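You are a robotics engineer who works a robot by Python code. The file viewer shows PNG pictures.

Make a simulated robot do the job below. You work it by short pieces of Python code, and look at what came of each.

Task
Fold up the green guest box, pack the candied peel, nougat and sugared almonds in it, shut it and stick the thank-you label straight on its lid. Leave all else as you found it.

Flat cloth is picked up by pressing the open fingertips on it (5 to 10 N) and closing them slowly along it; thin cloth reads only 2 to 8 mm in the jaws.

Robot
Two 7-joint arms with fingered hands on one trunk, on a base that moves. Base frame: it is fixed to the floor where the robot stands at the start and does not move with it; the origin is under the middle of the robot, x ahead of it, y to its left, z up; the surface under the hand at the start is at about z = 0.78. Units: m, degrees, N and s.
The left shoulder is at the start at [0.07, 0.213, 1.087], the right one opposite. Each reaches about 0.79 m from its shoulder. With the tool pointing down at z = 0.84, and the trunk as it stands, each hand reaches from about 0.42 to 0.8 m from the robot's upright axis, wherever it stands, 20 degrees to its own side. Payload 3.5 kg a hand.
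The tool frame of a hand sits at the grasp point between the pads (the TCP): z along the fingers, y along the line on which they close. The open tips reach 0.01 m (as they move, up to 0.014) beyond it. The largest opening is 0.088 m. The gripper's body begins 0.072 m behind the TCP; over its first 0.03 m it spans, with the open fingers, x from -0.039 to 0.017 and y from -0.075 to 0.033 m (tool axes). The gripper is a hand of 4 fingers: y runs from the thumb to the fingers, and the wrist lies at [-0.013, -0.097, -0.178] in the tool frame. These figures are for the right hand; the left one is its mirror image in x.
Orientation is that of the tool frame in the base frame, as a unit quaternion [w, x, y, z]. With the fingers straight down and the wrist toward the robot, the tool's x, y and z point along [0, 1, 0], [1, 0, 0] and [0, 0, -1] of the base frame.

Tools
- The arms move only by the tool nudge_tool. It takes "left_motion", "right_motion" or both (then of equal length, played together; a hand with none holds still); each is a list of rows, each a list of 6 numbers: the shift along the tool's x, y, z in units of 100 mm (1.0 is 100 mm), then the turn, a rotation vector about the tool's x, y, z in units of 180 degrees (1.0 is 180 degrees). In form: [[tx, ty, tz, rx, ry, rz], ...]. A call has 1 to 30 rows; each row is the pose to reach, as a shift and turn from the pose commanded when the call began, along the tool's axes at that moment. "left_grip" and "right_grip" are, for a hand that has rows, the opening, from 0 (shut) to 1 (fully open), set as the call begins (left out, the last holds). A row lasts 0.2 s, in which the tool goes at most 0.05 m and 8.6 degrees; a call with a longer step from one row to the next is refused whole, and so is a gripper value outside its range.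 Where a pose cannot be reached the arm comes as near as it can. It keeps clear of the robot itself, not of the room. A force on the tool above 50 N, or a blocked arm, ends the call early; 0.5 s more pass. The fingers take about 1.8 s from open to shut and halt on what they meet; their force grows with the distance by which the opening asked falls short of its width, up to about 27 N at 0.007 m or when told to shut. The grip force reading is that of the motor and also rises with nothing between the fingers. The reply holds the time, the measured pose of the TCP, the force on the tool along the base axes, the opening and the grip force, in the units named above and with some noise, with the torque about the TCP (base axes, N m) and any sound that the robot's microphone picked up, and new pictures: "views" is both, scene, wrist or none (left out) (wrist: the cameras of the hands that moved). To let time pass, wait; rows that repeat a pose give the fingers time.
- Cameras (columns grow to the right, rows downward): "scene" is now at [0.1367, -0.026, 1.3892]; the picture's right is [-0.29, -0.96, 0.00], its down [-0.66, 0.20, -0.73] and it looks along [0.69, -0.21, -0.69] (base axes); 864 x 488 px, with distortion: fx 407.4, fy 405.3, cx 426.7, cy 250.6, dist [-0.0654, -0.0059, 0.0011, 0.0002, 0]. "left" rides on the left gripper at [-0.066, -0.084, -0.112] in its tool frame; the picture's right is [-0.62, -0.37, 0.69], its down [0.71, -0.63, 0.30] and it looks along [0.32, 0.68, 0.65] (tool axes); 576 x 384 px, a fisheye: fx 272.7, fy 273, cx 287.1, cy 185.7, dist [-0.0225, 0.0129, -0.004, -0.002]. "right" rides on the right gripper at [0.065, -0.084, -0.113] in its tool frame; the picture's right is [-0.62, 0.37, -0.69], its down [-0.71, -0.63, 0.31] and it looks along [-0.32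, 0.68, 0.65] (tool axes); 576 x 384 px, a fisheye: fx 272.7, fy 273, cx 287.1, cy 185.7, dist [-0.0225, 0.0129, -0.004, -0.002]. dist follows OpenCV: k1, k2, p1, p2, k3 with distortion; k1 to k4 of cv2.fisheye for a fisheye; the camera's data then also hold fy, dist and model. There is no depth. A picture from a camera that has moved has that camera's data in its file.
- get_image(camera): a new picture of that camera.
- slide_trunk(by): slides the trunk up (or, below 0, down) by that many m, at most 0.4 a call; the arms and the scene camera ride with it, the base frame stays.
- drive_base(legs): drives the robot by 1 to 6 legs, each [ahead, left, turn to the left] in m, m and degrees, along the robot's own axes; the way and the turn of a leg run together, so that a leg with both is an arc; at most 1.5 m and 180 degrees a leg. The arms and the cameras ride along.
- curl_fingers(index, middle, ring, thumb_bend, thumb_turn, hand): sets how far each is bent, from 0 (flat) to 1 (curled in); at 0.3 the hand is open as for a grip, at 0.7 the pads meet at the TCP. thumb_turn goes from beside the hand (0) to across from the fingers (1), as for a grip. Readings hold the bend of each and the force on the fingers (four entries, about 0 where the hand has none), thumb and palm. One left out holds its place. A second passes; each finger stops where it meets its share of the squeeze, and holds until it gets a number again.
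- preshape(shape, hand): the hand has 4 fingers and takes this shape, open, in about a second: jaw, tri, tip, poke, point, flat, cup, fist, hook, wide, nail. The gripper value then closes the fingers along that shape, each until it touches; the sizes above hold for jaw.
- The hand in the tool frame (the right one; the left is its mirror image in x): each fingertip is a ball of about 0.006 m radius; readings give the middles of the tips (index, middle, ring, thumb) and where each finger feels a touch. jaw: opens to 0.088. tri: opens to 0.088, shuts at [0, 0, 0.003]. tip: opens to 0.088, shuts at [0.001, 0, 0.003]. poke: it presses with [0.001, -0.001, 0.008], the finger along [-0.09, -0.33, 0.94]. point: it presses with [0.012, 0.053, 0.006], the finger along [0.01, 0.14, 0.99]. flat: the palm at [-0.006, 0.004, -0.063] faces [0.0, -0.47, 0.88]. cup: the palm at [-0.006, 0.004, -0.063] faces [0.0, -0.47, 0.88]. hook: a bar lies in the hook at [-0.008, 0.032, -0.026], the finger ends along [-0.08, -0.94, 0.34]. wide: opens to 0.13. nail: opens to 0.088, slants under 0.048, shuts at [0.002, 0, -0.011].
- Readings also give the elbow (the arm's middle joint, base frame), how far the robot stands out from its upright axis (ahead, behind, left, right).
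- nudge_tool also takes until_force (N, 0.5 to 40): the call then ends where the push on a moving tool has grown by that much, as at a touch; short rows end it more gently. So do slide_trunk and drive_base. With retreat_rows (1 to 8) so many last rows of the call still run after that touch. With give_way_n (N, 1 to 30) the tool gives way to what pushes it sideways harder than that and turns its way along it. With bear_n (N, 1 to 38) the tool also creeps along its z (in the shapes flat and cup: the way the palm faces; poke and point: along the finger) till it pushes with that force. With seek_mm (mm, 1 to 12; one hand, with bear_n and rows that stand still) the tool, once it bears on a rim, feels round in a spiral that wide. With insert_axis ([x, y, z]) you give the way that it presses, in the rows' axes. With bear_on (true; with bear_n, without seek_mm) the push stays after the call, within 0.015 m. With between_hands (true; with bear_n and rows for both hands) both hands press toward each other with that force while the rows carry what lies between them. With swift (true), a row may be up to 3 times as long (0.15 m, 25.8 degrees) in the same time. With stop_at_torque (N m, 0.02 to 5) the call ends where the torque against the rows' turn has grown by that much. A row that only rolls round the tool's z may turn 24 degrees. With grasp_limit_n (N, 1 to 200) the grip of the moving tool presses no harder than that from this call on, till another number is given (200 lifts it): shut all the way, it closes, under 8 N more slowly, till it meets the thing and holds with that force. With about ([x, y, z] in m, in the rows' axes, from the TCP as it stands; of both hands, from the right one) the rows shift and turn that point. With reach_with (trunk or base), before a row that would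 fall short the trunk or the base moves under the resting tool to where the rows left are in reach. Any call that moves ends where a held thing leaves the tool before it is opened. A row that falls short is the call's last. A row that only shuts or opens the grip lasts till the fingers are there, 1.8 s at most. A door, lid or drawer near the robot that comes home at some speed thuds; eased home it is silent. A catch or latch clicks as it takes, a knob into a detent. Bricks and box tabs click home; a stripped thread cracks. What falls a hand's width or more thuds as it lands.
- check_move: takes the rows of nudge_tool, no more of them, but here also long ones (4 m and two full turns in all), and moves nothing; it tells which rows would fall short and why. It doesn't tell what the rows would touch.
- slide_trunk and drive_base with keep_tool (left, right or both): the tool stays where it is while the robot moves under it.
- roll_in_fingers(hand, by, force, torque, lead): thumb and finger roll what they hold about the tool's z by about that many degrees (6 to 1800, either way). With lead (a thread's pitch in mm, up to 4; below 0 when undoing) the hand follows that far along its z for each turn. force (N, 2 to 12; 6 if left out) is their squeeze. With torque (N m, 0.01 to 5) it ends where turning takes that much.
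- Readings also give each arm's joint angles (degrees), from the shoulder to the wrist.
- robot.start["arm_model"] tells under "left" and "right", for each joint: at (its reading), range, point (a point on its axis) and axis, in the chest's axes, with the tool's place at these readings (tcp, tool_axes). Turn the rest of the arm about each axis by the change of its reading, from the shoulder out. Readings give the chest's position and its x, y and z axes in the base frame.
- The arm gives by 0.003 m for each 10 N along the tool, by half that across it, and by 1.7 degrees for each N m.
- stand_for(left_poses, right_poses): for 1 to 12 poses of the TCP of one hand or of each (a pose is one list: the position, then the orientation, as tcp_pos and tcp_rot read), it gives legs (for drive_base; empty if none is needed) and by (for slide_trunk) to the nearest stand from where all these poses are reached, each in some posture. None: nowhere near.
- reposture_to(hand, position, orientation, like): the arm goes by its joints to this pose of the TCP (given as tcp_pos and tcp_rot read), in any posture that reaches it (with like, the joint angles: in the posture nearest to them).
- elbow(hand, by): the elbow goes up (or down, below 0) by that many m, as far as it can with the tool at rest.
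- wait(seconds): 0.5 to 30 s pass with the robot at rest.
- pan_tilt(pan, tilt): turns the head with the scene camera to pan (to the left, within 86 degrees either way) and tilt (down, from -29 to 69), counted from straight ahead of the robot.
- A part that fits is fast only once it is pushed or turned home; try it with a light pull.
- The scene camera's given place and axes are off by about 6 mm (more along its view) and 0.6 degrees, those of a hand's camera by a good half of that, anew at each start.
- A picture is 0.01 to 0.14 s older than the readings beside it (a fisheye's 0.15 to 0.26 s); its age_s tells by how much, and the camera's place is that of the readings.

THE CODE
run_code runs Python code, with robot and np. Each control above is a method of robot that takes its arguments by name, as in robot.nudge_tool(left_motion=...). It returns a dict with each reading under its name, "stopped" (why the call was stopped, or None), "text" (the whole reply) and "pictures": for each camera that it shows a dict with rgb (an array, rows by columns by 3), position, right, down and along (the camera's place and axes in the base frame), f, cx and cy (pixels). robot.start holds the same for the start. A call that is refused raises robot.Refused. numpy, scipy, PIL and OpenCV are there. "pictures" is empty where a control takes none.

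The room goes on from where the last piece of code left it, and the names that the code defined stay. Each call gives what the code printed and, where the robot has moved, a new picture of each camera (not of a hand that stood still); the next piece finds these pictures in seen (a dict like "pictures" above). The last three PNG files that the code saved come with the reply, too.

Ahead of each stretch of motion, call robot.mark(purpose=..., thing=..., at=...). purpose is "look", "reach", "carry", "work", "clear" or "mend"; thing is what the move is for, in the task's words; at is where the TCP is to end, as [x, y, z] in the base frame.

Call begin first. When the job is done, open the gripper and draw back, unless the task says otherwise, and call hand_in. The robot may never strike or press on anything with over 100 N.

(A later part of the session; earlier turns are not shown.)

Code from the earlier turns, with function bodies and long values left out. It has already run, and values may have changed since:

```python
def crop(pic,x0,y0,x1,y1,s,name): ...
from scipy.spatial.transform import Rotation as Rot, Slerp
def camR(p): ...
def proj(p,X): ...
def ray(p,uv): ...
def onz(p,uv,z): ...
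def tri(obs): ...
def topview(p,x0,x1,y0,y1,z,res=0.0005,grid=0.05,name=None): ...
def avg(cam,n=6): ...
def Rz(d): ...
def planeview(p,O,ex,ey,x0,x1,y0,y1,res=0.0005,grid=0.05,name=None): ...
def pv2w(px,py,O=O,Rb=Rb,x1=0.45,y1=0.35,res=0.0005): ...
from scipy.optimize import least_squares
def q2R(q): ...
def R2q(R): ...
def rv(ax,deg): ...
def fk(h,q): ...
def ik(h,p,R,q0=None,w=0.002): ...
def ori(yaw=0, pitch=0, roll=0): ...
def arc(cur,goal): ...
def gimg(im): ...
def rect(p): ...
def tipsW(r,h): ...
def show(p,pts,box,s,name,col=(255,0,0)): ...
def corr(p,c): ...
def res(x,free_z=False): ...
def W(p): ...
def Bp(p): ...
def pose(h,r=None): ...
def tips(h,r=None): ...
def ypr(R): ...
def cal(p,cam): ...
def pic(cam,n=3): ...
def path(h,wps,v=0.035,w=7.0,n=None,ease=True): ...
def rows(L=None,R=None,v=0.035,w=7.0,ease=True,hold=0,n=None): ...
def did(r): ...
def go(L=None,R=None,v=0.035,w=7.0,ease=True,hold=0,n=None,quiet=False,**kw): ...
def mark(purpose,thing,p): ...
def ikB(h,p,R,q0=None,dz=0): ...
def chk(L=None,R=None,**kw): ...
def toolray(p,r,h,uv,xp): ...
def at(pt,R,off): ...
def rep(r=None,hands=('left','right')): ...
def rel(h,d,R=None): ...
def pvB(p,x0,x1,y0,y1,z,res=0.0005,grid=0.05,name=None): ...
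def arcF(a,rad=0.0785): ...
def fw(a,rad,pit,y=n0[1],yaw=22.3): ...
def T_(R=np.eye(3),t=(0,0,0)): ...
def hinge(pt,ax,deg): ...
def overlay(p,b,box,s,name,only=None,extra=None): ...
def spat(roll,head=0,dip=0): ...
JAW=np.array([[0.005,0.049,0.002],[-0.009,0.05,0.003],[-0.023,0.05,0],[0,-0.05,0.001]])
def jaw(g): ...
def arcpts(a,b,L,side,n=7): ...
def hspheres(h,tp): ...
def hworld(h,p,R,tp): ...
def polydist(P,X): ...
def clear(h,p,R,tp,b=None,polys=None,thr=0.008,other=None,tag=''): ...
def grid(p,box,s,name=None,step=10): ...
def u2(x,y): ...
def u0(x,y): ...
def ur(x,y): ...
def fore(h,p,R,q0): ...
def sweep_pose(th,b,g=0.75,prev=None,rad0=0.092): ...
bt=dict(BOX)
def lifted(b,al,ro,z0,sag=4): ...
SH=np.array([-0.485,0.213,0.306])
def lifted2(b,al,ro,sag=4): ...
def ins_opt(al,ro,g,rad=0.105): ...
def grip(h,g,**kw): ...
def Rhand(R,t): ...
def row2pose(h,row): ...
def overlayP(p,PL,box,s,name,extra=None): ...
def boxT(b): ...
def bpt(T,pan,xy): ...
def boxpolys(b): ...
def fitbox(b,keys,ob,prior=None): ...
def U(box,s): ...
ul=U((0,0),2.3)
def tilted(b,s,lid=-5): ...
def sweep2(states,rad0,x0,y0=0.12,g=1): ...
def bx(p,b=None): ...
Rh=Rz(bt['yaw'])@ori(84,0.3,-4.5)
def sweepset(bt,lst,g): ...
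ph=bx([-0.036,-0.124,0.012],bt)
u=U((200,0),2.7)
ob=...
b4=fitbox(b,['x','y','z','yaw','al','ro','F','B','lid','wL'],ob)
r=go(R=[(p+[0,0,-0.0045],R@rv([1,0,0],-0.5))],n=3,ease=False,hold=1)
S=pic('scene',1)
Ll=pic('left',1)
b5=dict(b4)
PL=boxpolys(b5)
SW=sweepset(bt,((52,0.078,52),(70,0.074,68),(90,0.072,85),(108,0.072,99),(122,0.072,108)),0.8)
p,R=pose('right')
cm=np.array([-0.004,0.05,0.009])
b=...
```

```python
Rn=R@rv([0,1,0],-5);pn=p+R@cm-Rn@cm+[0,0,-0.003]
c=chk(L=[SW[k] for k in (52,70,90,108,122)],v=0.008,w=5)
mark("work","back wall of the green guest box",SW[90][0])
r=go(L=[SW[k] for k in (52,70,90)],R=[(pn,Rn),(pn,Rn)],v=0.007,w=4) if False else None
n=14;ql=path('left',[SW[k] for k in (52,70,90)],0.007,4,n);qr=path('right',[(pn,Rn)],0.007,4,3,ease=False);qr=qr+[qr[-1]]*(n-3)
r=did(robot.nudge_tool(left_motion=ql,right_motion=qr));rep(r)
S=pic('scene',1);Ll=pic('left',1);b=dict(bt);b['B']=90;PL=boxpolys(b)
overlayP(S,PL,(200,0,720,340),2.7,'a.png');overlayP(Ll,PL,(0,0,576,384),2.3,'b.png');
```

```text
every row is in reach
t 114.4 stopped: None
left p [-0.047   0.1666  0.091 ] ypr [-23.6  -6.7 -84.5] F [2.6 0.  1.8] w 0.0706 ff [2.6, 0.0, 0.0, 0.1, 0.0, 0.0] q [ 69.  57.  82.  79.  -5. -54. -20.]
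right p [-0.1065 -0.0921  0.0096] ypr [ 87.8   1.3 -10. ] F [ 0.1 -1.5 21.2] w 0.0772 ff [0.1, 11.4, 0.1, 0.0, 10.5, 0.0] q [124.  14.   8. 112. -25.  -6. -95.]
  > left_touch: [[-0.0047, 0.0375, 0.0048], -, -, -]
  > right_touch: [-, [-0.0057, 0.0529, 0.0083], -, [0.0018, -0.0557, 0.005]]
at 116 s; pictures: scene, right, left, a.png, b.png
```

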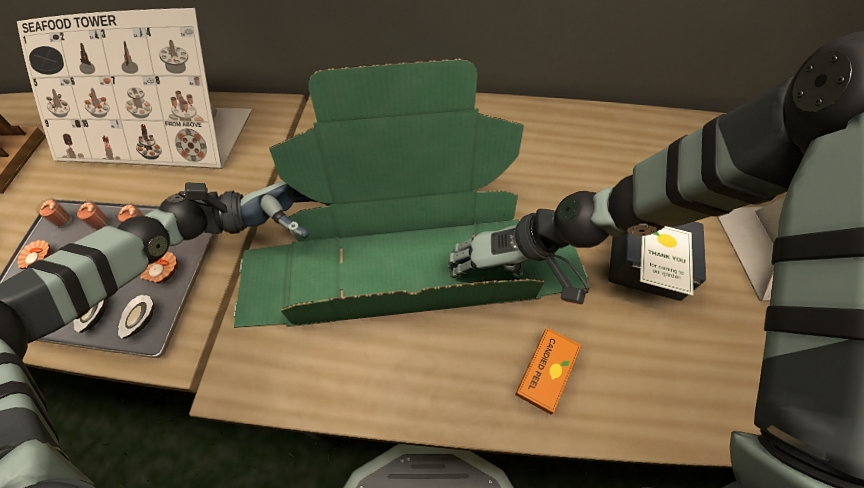

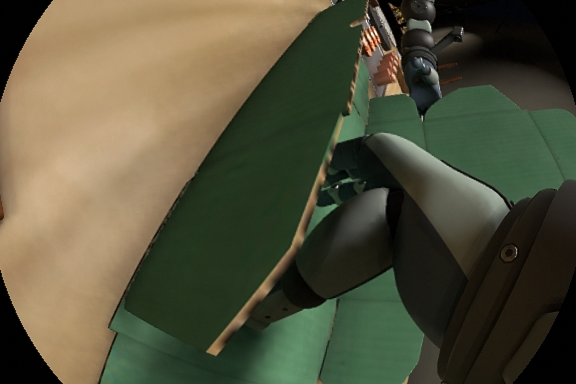

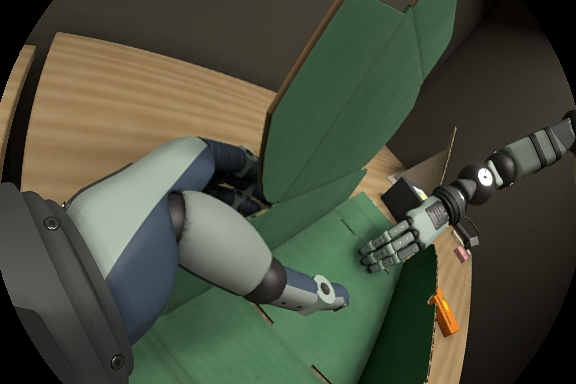

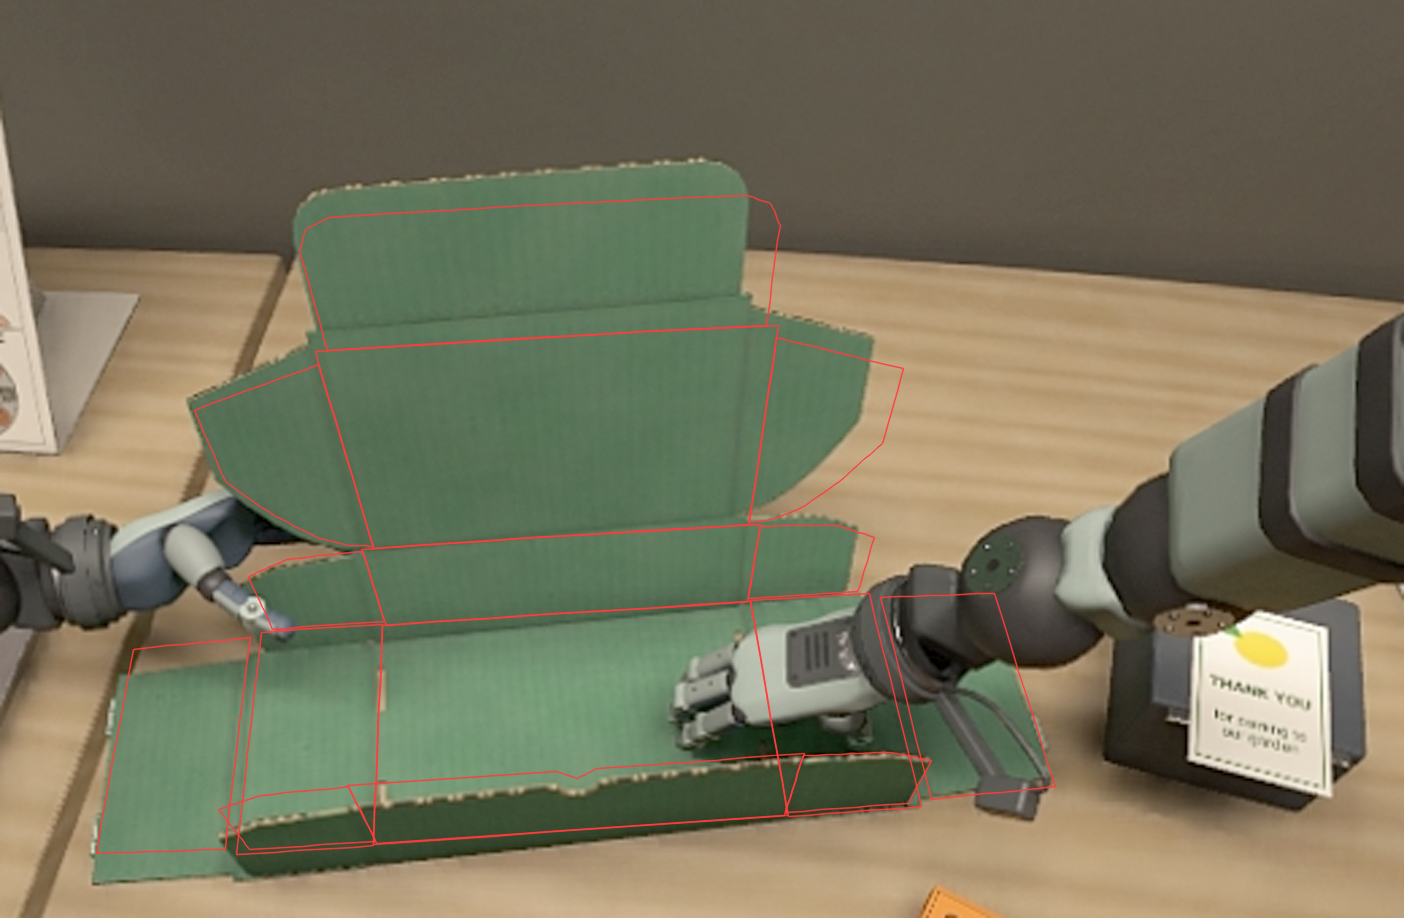

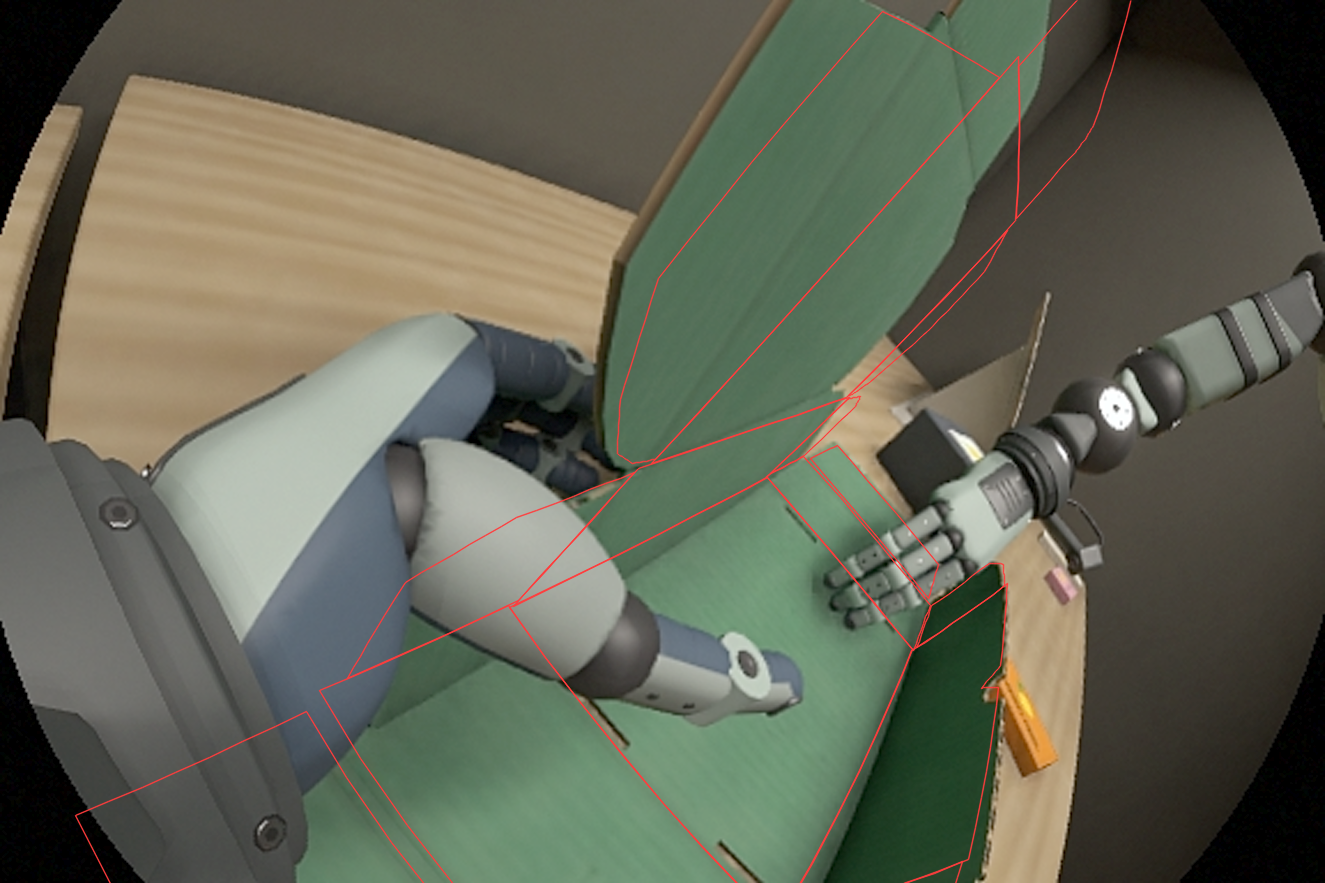

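```python
ob=[(S,'iL',(.0715,.282),u(120,676)),(S,'iL',(-.0715,.282),u(93,883)),(S,'wL',(.274,.179),u(188,400)),(S,'wL',(.22,.179),u(218,476)),(S,'eBL',(.137,.1905),u(247,579)),(S,'eBR',(.137,-.1905),u(857,527)),(S,'wR',(.274,-.179),u(873,340)),(S,'wR',(.22,-.179),u(861,415)),(S,'lid',(.306,.111),u(306,333)),(S,'lid',(.306,-.111),u(750,295)),(S,'F',(-.1455,0),u(574,793)),(S,'base',(.041,.115),u(382,690)),(S,'iR',(-.0715,-.282),u(1052,789)),(S,'eFL',(-.137,.1905),u(222,834)),(S,'eFR',(-.137,-.1905),u(927,764)),
(Ll,'wL',(.22,.179),ul(620,263)),(Ll,'lid',(.306,.111),ul(940,13)),(Ll,'iR',(.0715,-.282),ul(832,443)),(Ll,'eBR',(.137,-.1905),ul(836,390))]
b6=fitbox(b,['x','y','yaw','F','B','lid','wL','eBL'],ob)
bt.update(x=b6['x'],y=b6['y'],yaw=b6['yaw'])
SW=sweepset(bt,((95,0.072,88),(108,0.072,98),(124,0.071,108)),0.8)
b=dict(bt);b['B']=122;clear('right',*pose('right'),np.array(r['right_fingertips']),b,thr=0.012)
b['B']=b6['B'];clear('right',*pose('right'),np.array(r['right_fingertips']),b,thr=0.012)
print(r['chest position'],r['right_fingertips'])
```

```text
{'x': -0.0957, 'y': 0.0278, 'yaw': 6.2941, 'F': 89.5586, 'B': 73.836, 'lid': 11.8171, 'wL': 5.1366, 'eBL': 0.3449} res [1.  0.9 0.6 1.1 2.7 2.  2.1 0.5 1.4 2.2 1.8 0.5 1.8 2.4 2.  6.3 2.4 1.6 2.1]
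95 [  7.2  11.7  88.1  -7.8 -21.8   7.5] 0.1 [ 88.  51.  37.  79. -50. -43.   3.] 0.0 wrist [-0.091  0.371  0.102]
     left midT-B 0, rngT-eBL 0, midT-eBL 0, rngT-B 1, idxT-wL 1, idxT-lid 3, idxT-B 4, midT-lid 4, midT-wL 5
108 [  7.2  11.7  99.7  -5.6 -24.6   7.8] 0.1 [ 82.  50.  39.  75. -59. -45.  -4.] 0.0 wrist [-0.099  0.372  0.082]
     left rngT-eBL 0, midT-B 0, midT-eBL 0, rngT-B 1, idxT-wL 2, idxT-lid 4, idxT-B 4, midT-lid 5, midT-wL 5
124 [  7.1  11.7 107.7  -9.7 -21.8   9.7] 0.1 [ 87.  53.  33.  86. -55. -38. -21.] 0.0 wrist [-0.132  0.366  0.079]
     left rngT-eBL 0, rngT-B 1, midT-B 2, midT-eBL 2
 right flange-wR -5, j7-wR -4, idxT-base -2, midT-base -1, thbT-sR -0, idxT-table 0, midT-table 1, thbT-table 2, rngT-base 6
 right idxT-base -2, midT-base -1, thbT-sR -0, idxT-table 0, midT-table 1, thbT-table 2, rngT-base 6, rngT-table 8
[0.3644, 0.1963, 1.0912] [[0.0048, 0.0491, 0.0021], [-0.0089, 0.0496, 0.0036], [-0.0231, 0.0498, -0.0003], [-0.0008, -0.051, -0.0009]]
at 116 s; pictures: none, as the robot has not moved
```

```python
c=chk(L=[SW[k] for k in (95,108,124)],v=0.007,w=4)
mark("work","back wall of the green guest box",SW[124][0])
r=go(L=[SW[k] for k in (95,108,124)],v=0.006,w=3);rep(r,['right'])
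S=pic('scene',1);Ll=pic('left',1);b=dict(bt);b['B']=122;PL=boxpolys(b)
overlayP(S,PL,(200,100,640,380),3.2,'a.png');overlayP(Ll,PL,(0,0,576,384),2.3,'b.png');
```

```text
every row is in reach
t 121.1 stopped: None
left p [-0.101   0.1667  0.0652] ypr [-21.9  13.2 -74.2] F [ 3.6 -0.5  1.8] w 0.0702 ff [0.0, 2.0, 1.9, 0.0, 0.0, 0.0] q [ 64.  65.  76.  92. -18. -46. -42.]
  > left_touch: [-, [0.0103, 0.0384, 0.0048], [0.0236, 0.0391, 0.0021], -]
  > right_touch: [[0.0084, 0.0489, 0.0085], [-0.0061, 0.0516, 0.0102], -, [0.0034, -0.056, 0.0058]]
t 121.1 stopped: None
right p [-0.1081 -0.091   0.01  ] ypr [87.4  1.6 -9.9] F [-0.7  0.7 22.3] w 0.0772 ff [7.0, 6.5, 0.0, 0.0, 8.7, 0.0] q [123.  14.   8. 112. -26.  -6. -95.]
  > left_touch: [-, [0.0103, 0.0384, 0.0048], [0.0236, 0.0391, 0.0021], -]
  > right_touch: [[0.0084, 0.0489, 0.0085], [-0.0061, 0.0516, 0.0102], -, [0.0034, -0.056, 0.0058]]
at 122 s; pictures: scene, left, a.png, b.png
```

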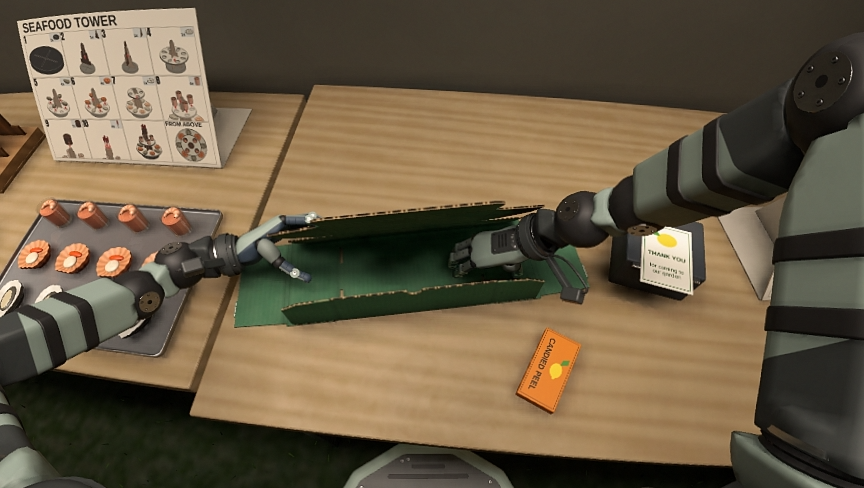

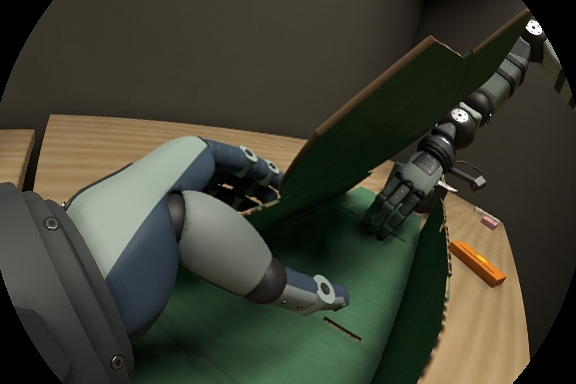

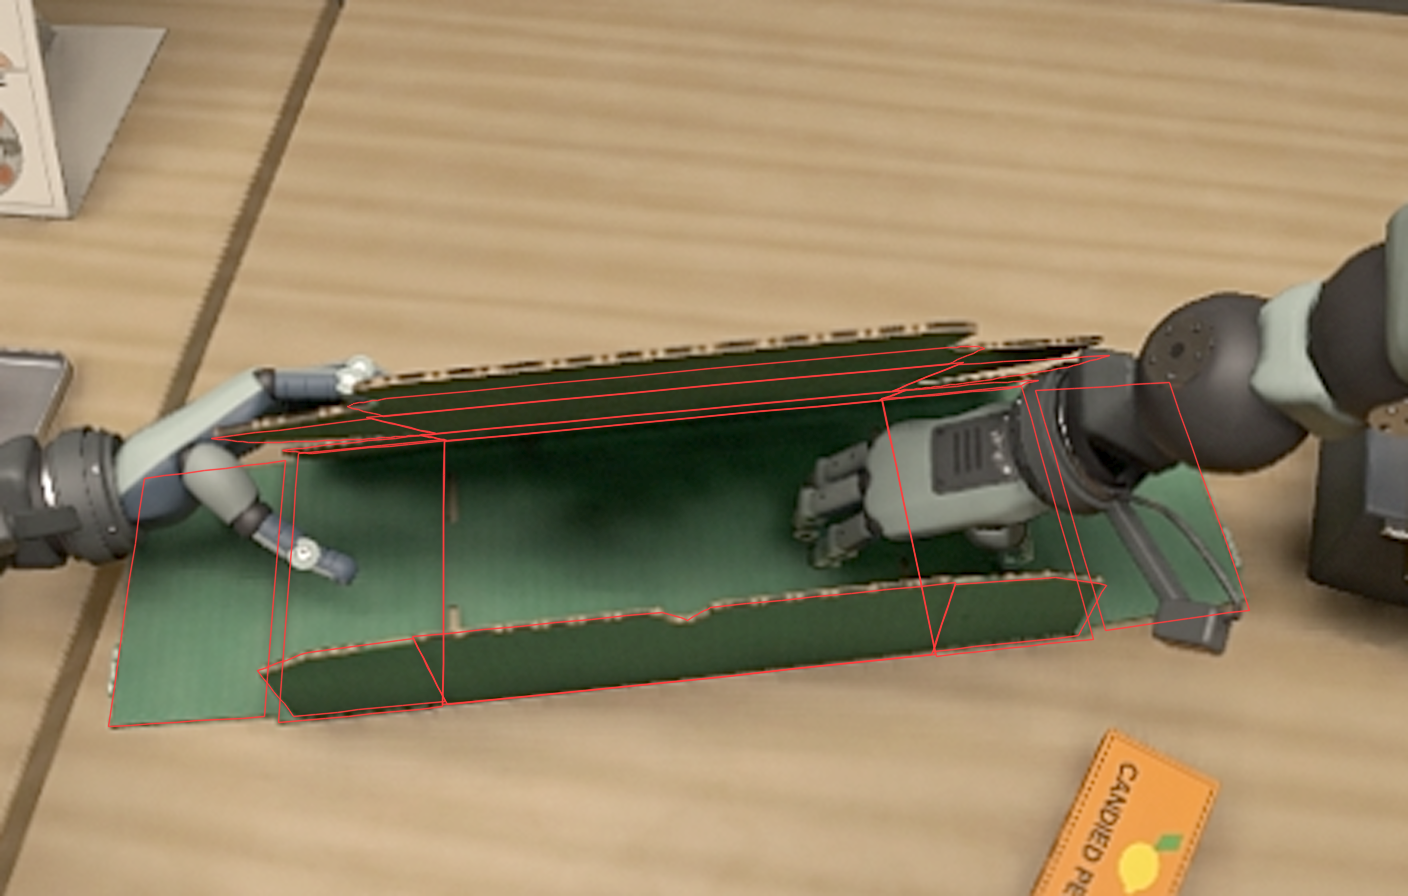

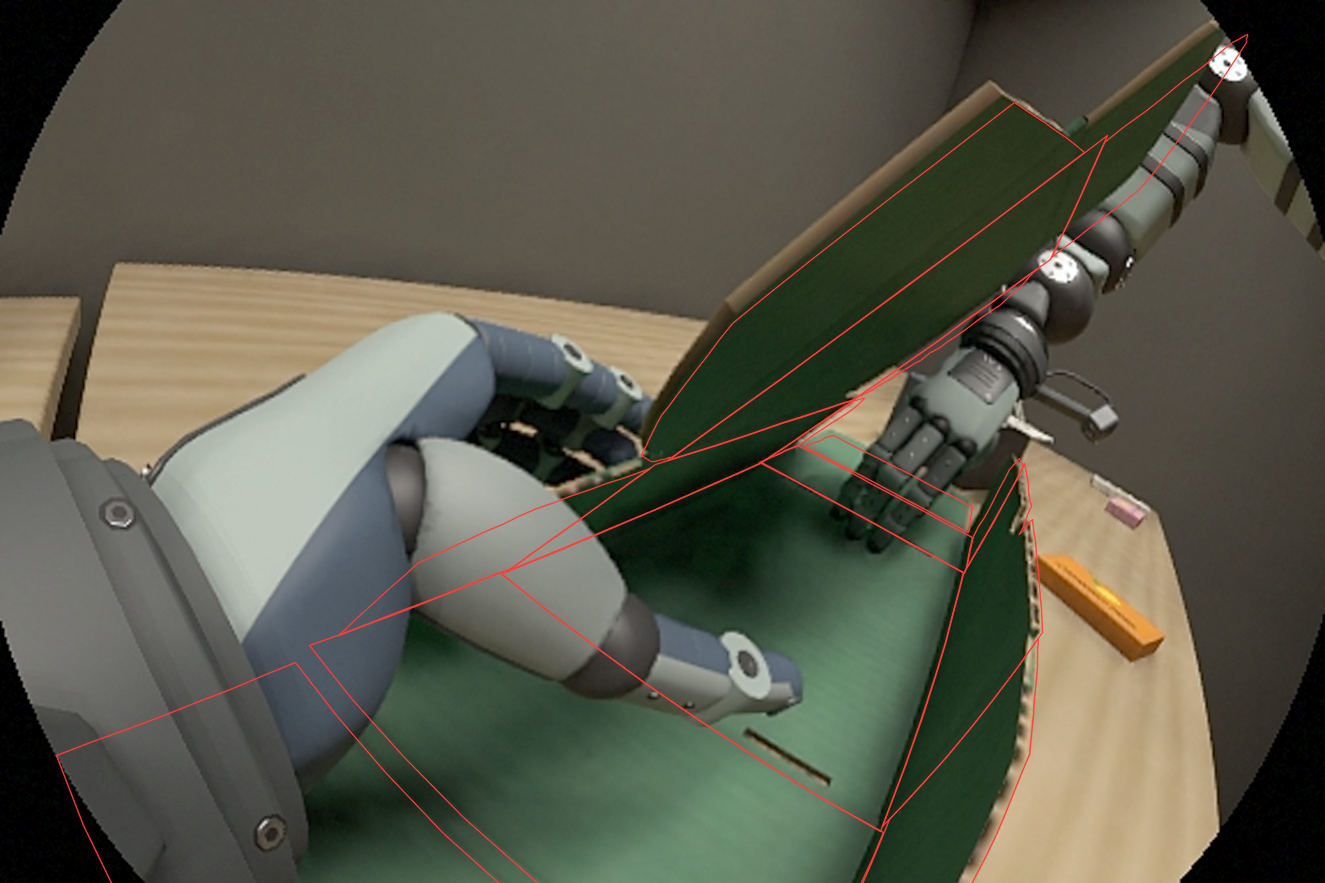

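```python
def touchpose(h,b,pan,xy,Rnom,tp,fi,side=-1,wo=0.15,need=0.008,needf=0.003,other=None,skip=(),zmin=0.008,wxy=3,extra=None,gap=0.0):
    T=boxT(b);PL=boxpolys(b);TP=T[pan];m=np.array([-1,1,1]) if h=='left' else np.ones(3);off=np.mean([tp[i] for i in fi],0)*m
    nms=[('idx','mid','rng','thb')[i] for i in fi];sh=SH*[1,1 if h=='left' else -1,1]
    def mk(v): return at((TP@np.array([xy[0]+v[0]*.001,xy[1]+v[1]*.001,side*v[2]*.001,1]))[:3],Rot.from_rotvec(np.radians(v[3:6])).as_matrix()@Rnom,off)
    def f(v):
        p,R=mk(v);S,N=hworld(h,p,R,tp);X=S[:,:3];tip=np.array([n.endswith('T') and n[:3] in nms for n in N]);fing=np.array([n[:3] in('idx','mid','rng','thb') for n in N])
        Xl=(np.c_[X,np.ones(len(X))]@np.linalg.inv(TP).T);dp=polydist(PL[pan],X)-S[:,3]
        inside=polydist(PL[pan],X-Xl[:,2:3]*TP[:3,2])<0.002
        dp=np.where(inside&(np.abs(Xl[:,2])<0.03)&np.array([n[:3] in nms for n in N]),side*Xl[:,2]-S[:,3]-0.001,dp)
        do=np.min([polydist(P,X) for k,P in PL.items() if k!=pan and k not in skip],0)-S[:,3]
        out=[np.maximum(0,np.where(tip,gap,np.where(fing,needf,need))-dp)*1000,np.maximum(0,np.where(fing,needf,need)-do)*1000,[(dp[tip].min()-gap)*3000],np.maximum(0,zmin-(X[:,2]-S[:,3]))*1000]
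        wr=p+R@(np.array([-0.013,-0.097,-0.178])*m);out.append([max(0,np.linalg.norm(wr-sh)-0.548)*1000,max(0,0.235-np.linalg.norm(wr-sh))*1000])
        if extra: out.append(np.maximum(0,0.01-extra(S))*1000)
        if other is not None:
            S2,_=hworld(*other);D=np.linalg.norm(X[:,None]-S2[None,:,:3],axis=2)-S[:,3:4]-S2[None,:,3];out.append(np.maximum(0,0.025-D.min(1))*1000)
        return np.concatenate(out+[v[:2]*wxy*0.1,v[3:6]*wo])
    s=least_squares(f,[0,0,8,0,0,0],diff_step=1e-3,x_scale=1);return mk(s.x),s.x,s.cost
SW.update(sweepset(bt,((82,0.068,76),),0.8))
mark("work","back wall of the green guest box",SW[82][0])
r=go(L=[SW[k] for k in (108,95,82)],v=0.011,w=5);rep(r,['right'])
S=pic('scene',3);Ll=pic('left',2);Rr=pic('right',2);b=dict(bt);b['B']=90;PL=boxpolys(b)
overlayP(S,PL,(200,30,640,340),3.2,'a.png');overlayP(Ll,PL,(0,0,576,384),2.3,'b.png');overlayP(Rr,PL,(0,0,576,384),2.3,'c.png');
```

```text
82 [  6.8  11.7  76.4  -6.1 -23.9   7.5] 0.1 [ 82.  48.  46.  68. -50. -51.  19.] 0.0 wrist [-0.062  0.375  0.1  ]
     left midT-B 0, midT-eBL 0, rngT-eBL 0, idxT-wL 1, rngT-B 1, idxT-B 1, idxT-lid 2, idxT-eBL 2
t 126.0 stopped: None
left p [-0.0491  0.172   0.0883] ypr [-25.  -15.2 -90.2] F [-0.1  0.3 -0.9] w 0.0707 ff [0.1, 0.0, 0.0, 0.1, 0.1, 0.1] q [ 69.  56.  81.  76.  -4. -56. -11.]
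  > right_touch: [[0.0083, 0.0503, 0.0074], -, -, [0.0028, -0.055, 0.0057]]
t 126.0 stopped: None
right p [-0.1078 -0.0918  0.01  ] ypr [87.3  1.3 -9.7] F [-1.6 -1.1 22.3] w 0.0772 ff [12.8, 0.1, 0.0, 0.0, 9.7, 0.1] q [124.  14.   8. 112. -25.  -6. -94.]
  > right_touch: [[0.0083, 0.0503, 0.0074], -, -, [0.0028, -0.055, 0.0057]]
at 130 s; pictures: scene, left, a.png, b.png, c.png
```

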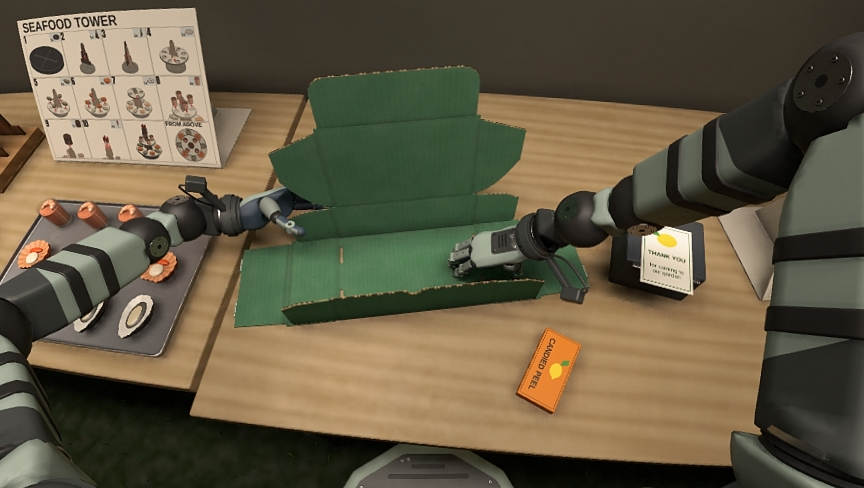

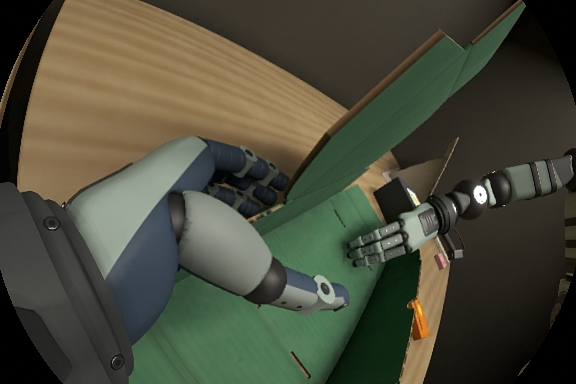

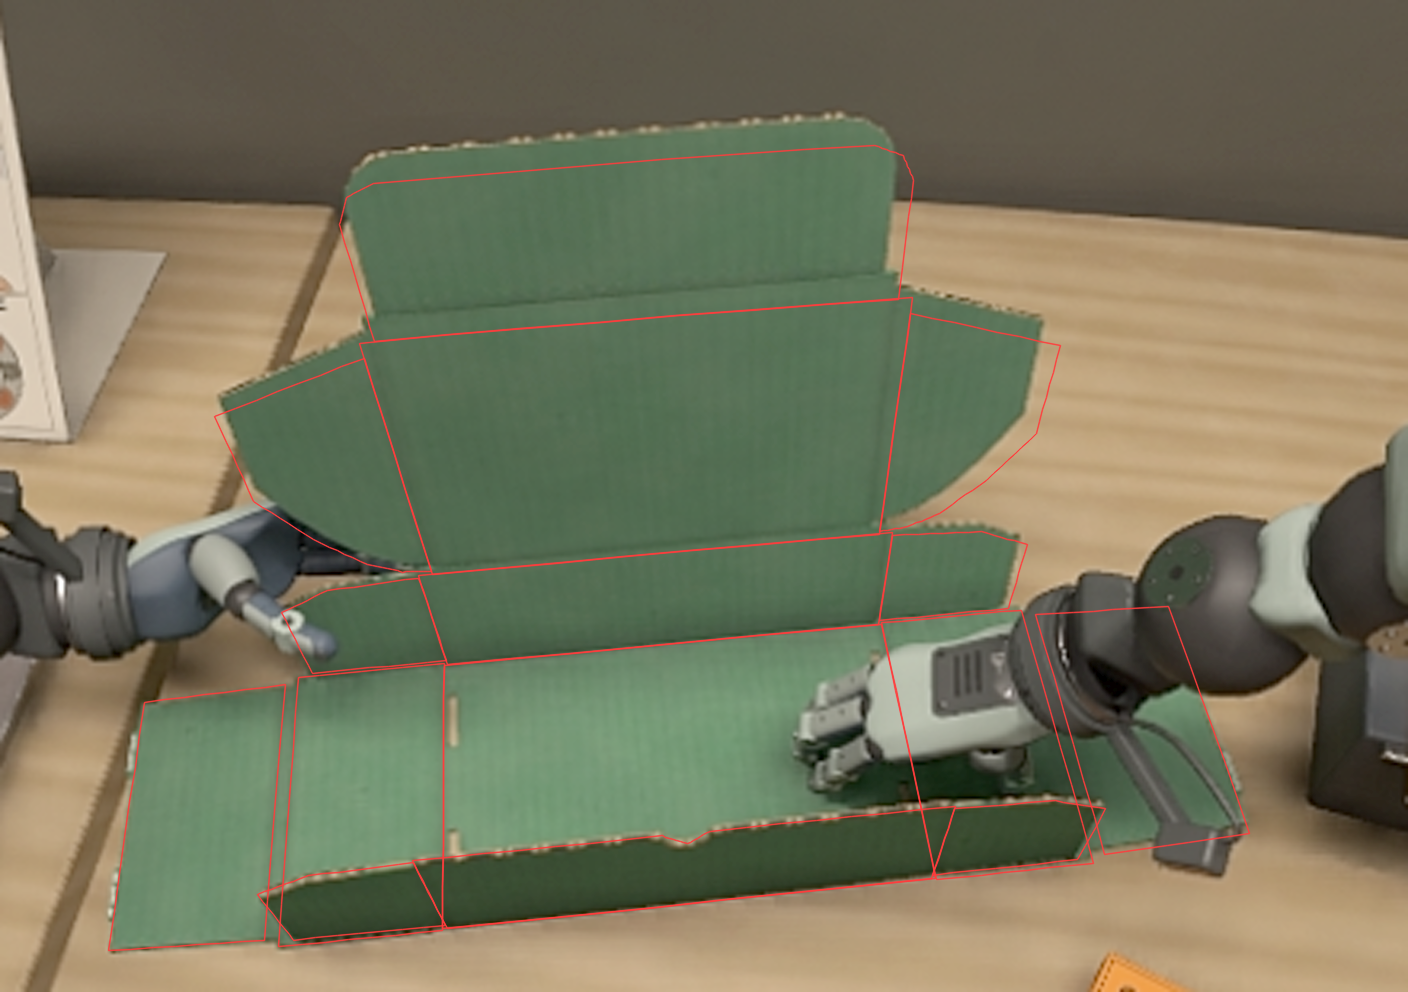

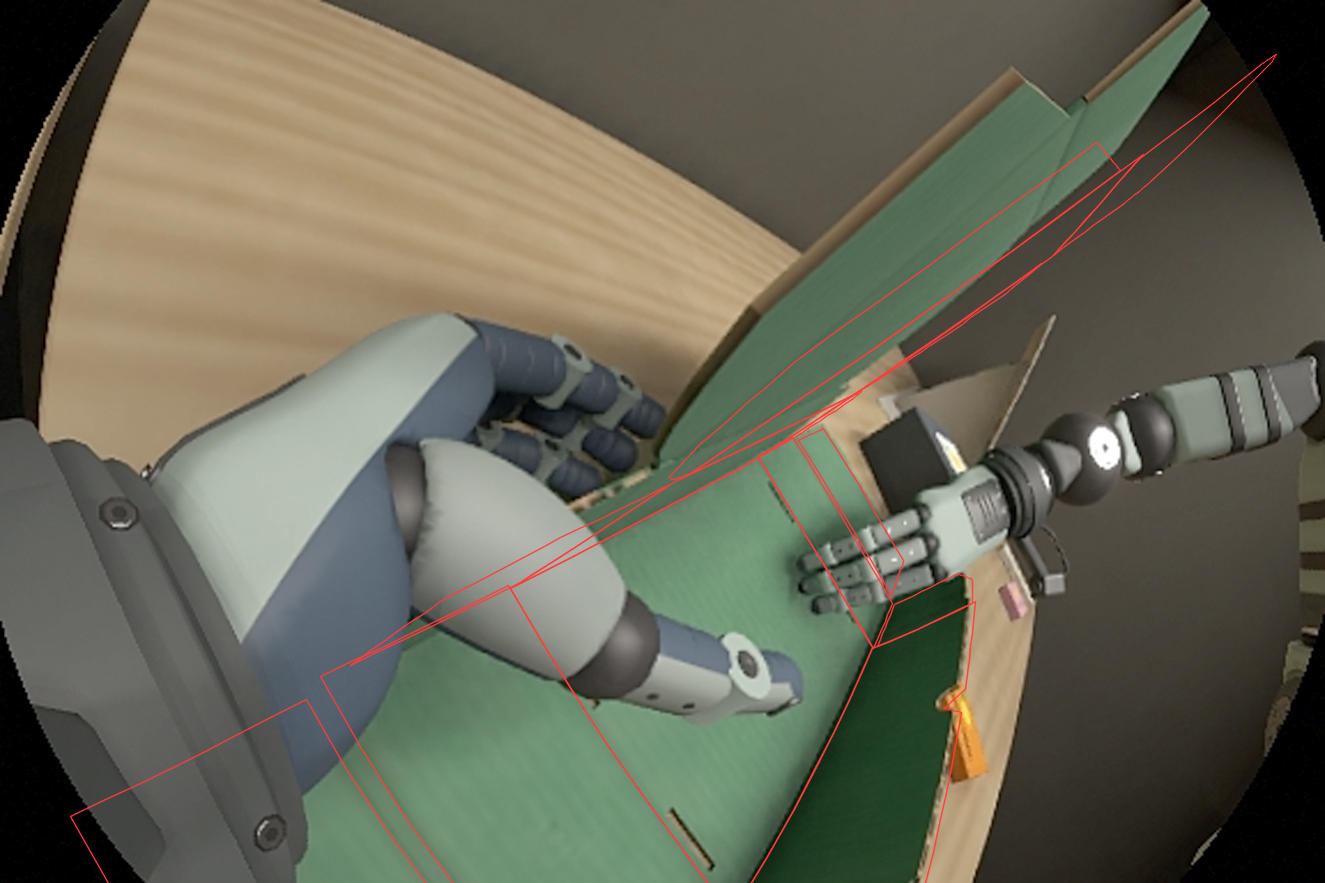

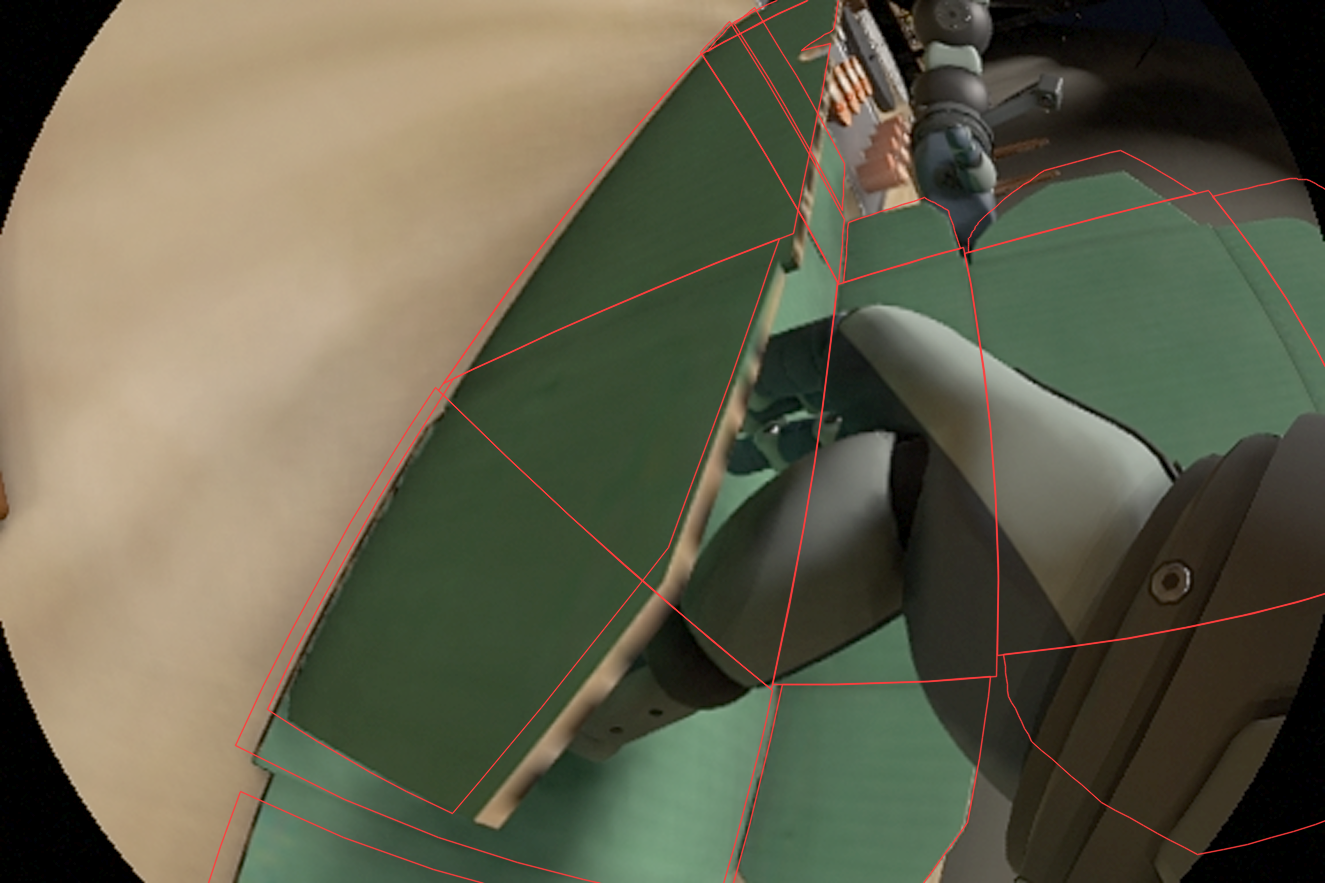

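```python
BOX=dict(bt);BOX.update(B=87.5,lid=-2.5,F=89.5,wL=1,x=-0.0952)
Y=Rz(BOX['yaw']);OR=('right',*pose('right'),JAW)
def TRAY(S): # tray and food on the left table
    d=np.maximum(0.385-S[:,1],S[:,2]-np.where(S[:,1]>0.41,0.055,0.015))-S[:,3];return np.where((S[:,0]>-0.26)&(S[:,0]<0.05),d,1)
EB={}
for phi,o in ((0,(62,-10,-18)),(30,(58,-6,-12)),(60,(55,-2,-6)),(90,(52,4,0)),(122,(50,10,4))):
    b=dict(BOX);b['eBL']=phi
    (p,R),v,c=touchpose('left',b,'eBL',(0.117,0.170),Y@spat(*o),jaw(0.8),[1],other=OR,extra=TRAY)
    EB[phi]=(p,R);print(phi,v.round(1),round(c,1),p,(p+R@[0.013,-0.097,-0.178]).round(3));clear('left',p,R,jaw(0.8),b,thr=0.007,tag='   ')
EF={}
for phi,o in ((0,(-72,28,0)),(30,(-74,28,0)),(60,(-76,28,0)),(90,(-80,28,0)),(122,(-84,28,0))):
    b=dict(BOX);b['eBL']=90;b['eFL']=phi
    (p,R),v,c=touchpose('left',b,'eFL',(-0.115,0.170),Y@ori(*o),jaw(0.8),[2],other=OR,extra=TRAY)
    EF[phi]=(p,R);print(phi,v.round(1),round(c,1),p,ypr(R).round(),(p+R@[0.013,-0.097,-0.178]).round(3));clear('left',p,R,jaw(0.8),b,thr=0.007,tag='   ')
```

```text
0 [  0.1  -0.    7.9   3.1 -15.6 -11.1] 9.6 [-0.0615  0.2218  0.0619] [-0.078  0.42   0.101]
    left rngT-eBL 0, midT-eBL 0, idxT-eBL 2
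30 [ 0.   0.   7.8  6.8 -9.8 -9.2] 5.6 [-0.087   0.2093  0.0681] [-0.13   0.401  0.118]
    left midT-eBL 0, rngT-eBL 1, idxT-eBL 2
60 [ 0.   0.   7.7  5.1 -2.4 -5.4] 2.2 [-0.1038  0.1856  0.0738] [-0.176  0.368  0.126]
    left midT-eBL 0, rngT-eBL 2, idxT-eBL 2
90 [ 0.   0.   7.7 -0.6 -0.1 -0.2] 1.0 [-0.1097  0.1568  0.0765] [-0.22   0.323  0.114]
    left midT-eBL 0, idxT-eBL 2, rngT-eBL 2
122 [0. 0. 8. 0. 0. 0.] 18.6 [-0.1016  0.1266  0.0774] [-0.23   0.279  0.115]
    left idxT-eBL -1, midT-eBL 0, flange-eFL 4, rngT-eBL 6
0 [-2.9  0.   8.4 14.8 -4.6  0.9] 4.3 [-0.2341  0.215   0.0273] [-69.  16.  11.] [-0.304  0.34   0.171]
    left rngT-eFL 0, rng-eFL 2, thbT-table 7
30 [-6.9  2.1 10.3  5.1  2.7  2.1] 3.4 [-0.2095  0.2155  0.0316] [-65.  22.  -0.] [-0.262  0.365  0.159]
    left rngT-eFL 0, rng-eFL 2, thbT-table 7
60 [-3.5  0.  10.4  5.8  5.2  0.3] 2.2 [-0.1851  0.2034  0.0304] [-68.  21.  -3.] [-0.221  0.354  0.162]
    left rngT-eFL 0, rng-eFL 2, midT-eFL 3, mid-eFL 4, thbT-iL 6, thbT-table 7
90 [ -2.7   0.   10.5   7.8   3.1 -19. ] 7.5 [-0.1562  0.1925  0.03  ] [-92.  20.  -2.] [-0.131  0.343  0.164]
    left rngT-eFL 0, midT-eFL 1, rng-eFL 2, mid-eFL 3, thbT-iL 5, thbT-table 7, idxT-eFL 7
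122 [-18.8   5.1   6.5  10.7   6.1  17.5] 56.6 [-0.171   0.1403  0.0487] [-59.  16.  -2.] [-0.227  0.272  0.193]
    left midT-eFL -3, rngT-eFL -1, mid-eFL 3
at 130 s; pictures: none, as the robot has not moved
```

```python
EF={}
for phi,o in ((0,(-68,28,5)),(30,(-70,30,3)),(60,(-72,32,0)),(90,(-75,34,0)),(122,(-80,36,0))):
    b=dict(BOX);b['eBL']=90;b['eFL']=phi
    (p,R),v,c=touchpose('left',b,'eFL',(-0.120,0.170),Y@ori(*o),jaw(0.05),[1,2],other=OR,extra=TRAY)
    EF[phi]=(p,R);print(phi,v.round(1),round(c,1),p,ypr(R).round(),(p+R@[0.013,-0.097,-0.178]).round(3));clear('left',p,R,jaw(0.05),b,thr=0.007,tag='   ')
EF2={}
for phi,o in ((0,(35,25,8)),(30,(35,22,8)),(60,(35,18,6)),(90,(35,12,4)),(122,(35,6,2))):
    b=dict(BOX);b['eBL']=90;b['eFL']=phi
    (p,R),v,c=touchpose('left',b,'eFL',(-0.120,0.170),Y@spat(*o),jaw(0.8),[1],other=OR,extra=TRAY)
    EF2[phi]=(p,R);print(phi,v.round(1),round(c,1),p,(p+R@[0.013,-0.097,-0.178]).round(3));clear('left',p,R,jaw(0.8),b,thr=0.007,tag='   ')
```

```text
0 [  0.   -0.   14.1   1.3 -12.   -1.7] 2.5 [-0.2212  0.1862  0.0375] [-70.  32.  18.] [-0.321  0.334  0.134]
    left rngT-eFL 0, rng-eFL 2
30 [-0.  -0.  13.8 -7.7 -9.8  0.1] 2.5 [-0.1936  0.1886  0.0388] [-68.  41.  10.] [-0.282  0.357  0.109]
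    left rngT-eFL 0, rng-eFL 2
60 [ 0.  -0.  11.9 -8.7 -4.3 -0.3] 1.5 [-0.1677  0.177   0.0409] [-66.  42.   1.] [-0.234  0.356  0.109]
    left rngT-eFL 0, midT-eFL 2, rng-eFL 2, mid-eFL 3
90 [  0.    0.   12.2  -8.   -0.9 -11.5] 3.7 [-0.1518  0.1587  0.0414] [-79.  42.  -2.] [-0.17   0.35   0.109]
    left midT-eFL 0, mid-eFL 2, idxT-eFL 2, rngT-eFL 3, rng-eFL 5, idx-eFL 5
122 [-0.  -0.  16.6 17.1 12.7 28.1] 115.0 [-0.1482  0.1236  0.0454] [-44.  15.  -2.] [-0.234  0.235  0.192]
    left idxT-eFL -4, idx-eFL -3, mid-eFL -2, thbT-eFL -1, midT-eFL -1, thb-eFL 3, thb-F 6
0 [ 0.  19.9  7.5 -9.   0.2  9.8] 21.5 [-0.2165  0.2102  0.0839] [-0.386  0.316  0.119]
    left midT-eFL -0, idxT-eFL 1
30 [ -0.7   0.    7.8  -5.8 -13.   20.8] 10.5 [-0.1947  0.1829  0.0807] [-0.384  0.256  0.089]
    left midT-eFL 0, idxT-eFL 1, rngT-eFL 4, rng-table 7
60 [-0.   0.   7.7 -4.5 -3.3  7.6] 2.1 [-0.1663  0.174   0.0833] [-0.321  0.299  0.122]
    left midT-eFL 0, idxT-eFL 2, rngT-eFL 3
90 [ 0.  -0.   7.7  3.1  0.3 -5.5] 1.6 [-0.1506  0.1496  0.0844] [-0.255  0.309  0.155]
    left midT-eFL 0, rngT-eFL 2, idxT-eFL 2
122 [ -0.    0.    7.8  12.2  -5.8 -18.3] 8.4 [-0.1555  0.1196  0.0823] [-0.213  0.29   0.176]
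    left midT-eFL 0, rngT-eFL 1, idxT-eFL 3
at 130 s; pictures: none, as the robot has not moved
```

```python
def earpt(s,sx,phi,l,z,off=0.008):
    a=np.radians(phi);return np.array([sx*(0.077-l*np.sin(a)+off*np.cos(a)),s*(0.118+l*np.cos(a)+off*np.sin(a)),z])
def earplan(h,b,g=0.6,z=0.046,fin=123):
    s=1 if h=='left' else -1;m=np.array([-s,1,1]);tp=jaw(g);I=tp[0]*m;Tm=tp[3]*m;Y=Rz(b['yaw']);n='L' if s>0 else 'R'
    o=lambda yaw,t:Y@ori(s*yaw,0,-s*t)
    A=[(at(bx(earpt(s,1,ph,l,z),b),o(yw,t),I),{'eB'+n:ph}) for ph,l,yw,t in ((-4,0.052,-18,62),(20,0.054,-14,60),(45,0.054,-9,58),(72,0.054,-4,56))]
    Bm=[(at(bx([-0.05,s*0.205,z],b),o(2,55),Tm),{'eB'+n:52}),(at(bx([-0.085,s*0.206,z],b),o(8,55),Tm),{'eB'+n:52}),(at(bx([-0.092,s*0.19,z],b),o(10,55),Tm),{'eB'+n:52})]
    C=[(at(bx(earpt(s,-1,ph,l,z),b),o(yw,55),Tm),{'eF'+n:ph,'eB'+n:max(52,ph)}) for ph,l,yw in ((-4,0.057,10),(22,0.058,7),(48,0.06,3),(70,0.05,0),(95,0.0445,0),(fin,0.047,0))]
    return A,Bm,C
A,Bm,C=earplan('left',BOX)
for (p,R),st in A+Bm+C:
    b=dict(BOX);b.update(st);clear('left',p,R,jaw(0.6),b,thr=0.007,tag=str(st)+str((TRAY(hworld('left',p,R,jaw(0.6))[0]).min()).round(3)),other=OR)
n=8;q=path('left',[A[0][0]],0.02,5,n)
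for k in range(n): clear('left',*row2pose('left',q[k]),jaw(0.8),BOX,thr=0.005,tag=str(k))
c=chk(L=[w for w,_ in A+Bm+C],v=0.02,w=6)
```

```text
{'eBL': -4}0.037 left idxT-eBL -1, midT-eBL 1, rngT-eBL 4
{'eBL': 20}0.041 left idxT-eBL -1, midT-eBL 3
{'eBL': 45}0.05 left idxT-eBL -1, midT-eBL 5
{'eBL': 72}0.069 left idxT-eBL -0
{'eBL': 52}0.054 left 
{'eBL': 52}0.055 left 
{'eBL': 52}0.061 left thbT-eFL 7
{'eFL': -4, 'eBL': 52}0.066 left thbT-eFL -0
{'eFL': 22, 'eBL': 52}0.061 left thbT-eFL -0
{'eFL': 48, 'eBL': 52}0.066 left idxT-eBL -3, thbT-eFL -0, midT-eBL 3
{'eFL': 70, 'eBL': 70}0.075 left idxT-eBL -4, thbT-eFL 0, midT-eBL 4
{'eFL': 95, 'eBL': 95}0.087 left idxT-eBL -3, thbT-eFL 0, midT-eBL 5
{'eFL': 123, 'eBL': 123}0.087 left idxT-eBL -0, thbT-eFL 0, midT-eBL 6
0 left rngT-eBL 5
1 left 
2 left 
3 left 
4 left 
5 left 
6 left 
7 left 
every row is in reach
at 132 s; pictures: scene
```

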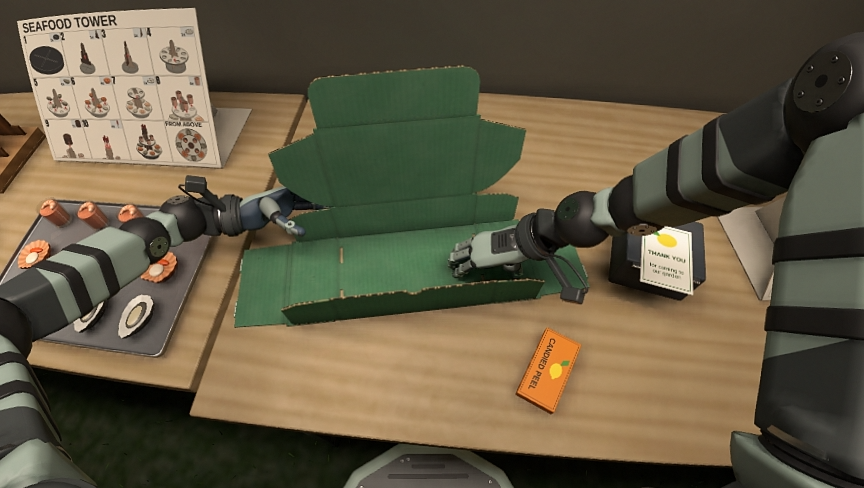

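```python
mark("work","left ears of the green guest box",Bm[-1][0][0])
r=go(L=[w for w,_ in A],v=0.014,w=5,left_grip=0.6)
Ll=pic('left',1);b=dict(BOX);b['eBL']=72;overlayP(Ll,boxpolys(b),(0,0,576,384),2.3,'b.png')
r=go(L=[w for w,_ in Bm],v=0.018,w=5)
S=pic('scene',2);b['eBL']=52;overlayP(S,boxpolys(b),(180,130,480,340),4.5,'a.png');
```

```text
t 136.1 stopped: None
left p [-0.1154  0.1766  0.042 ] ypr [  2.3  -0.2 -55.9] F [ 0.1  0.9 -0.4] w 0.0522 ff [1.0, 0.0, 0.0, 0.0, 0.0, 0.1] q [ 78.  79.  66. 121.  -3.   2. -43.]
  > left_touch: [[-0.0079, 0.0334, 0.0096], -, -, -]
  > right_touch: [[0.0083, 0.0499, 0.007], -, -, [0.0031, -0.055, 0.0063]]
t 139.6 stopped: None
left p [-0.1741  0.218   0.0448] ypr [ 16.2   0.  -55.4] F [-0.  -0.9 -0.4] w 0.0533 ff [0.0, 0.1, 0.0, 0.0, 0.0, 0.1] q [ 75.  95.  59. 136. -13.  13. -51.]
  > right_touch: [[0.0077, 0.0492, 0.0067], -, -, [0.0035, -0.055, 0.0053]]
at 141 s; pictures: scene, left, b.png, a.png
```

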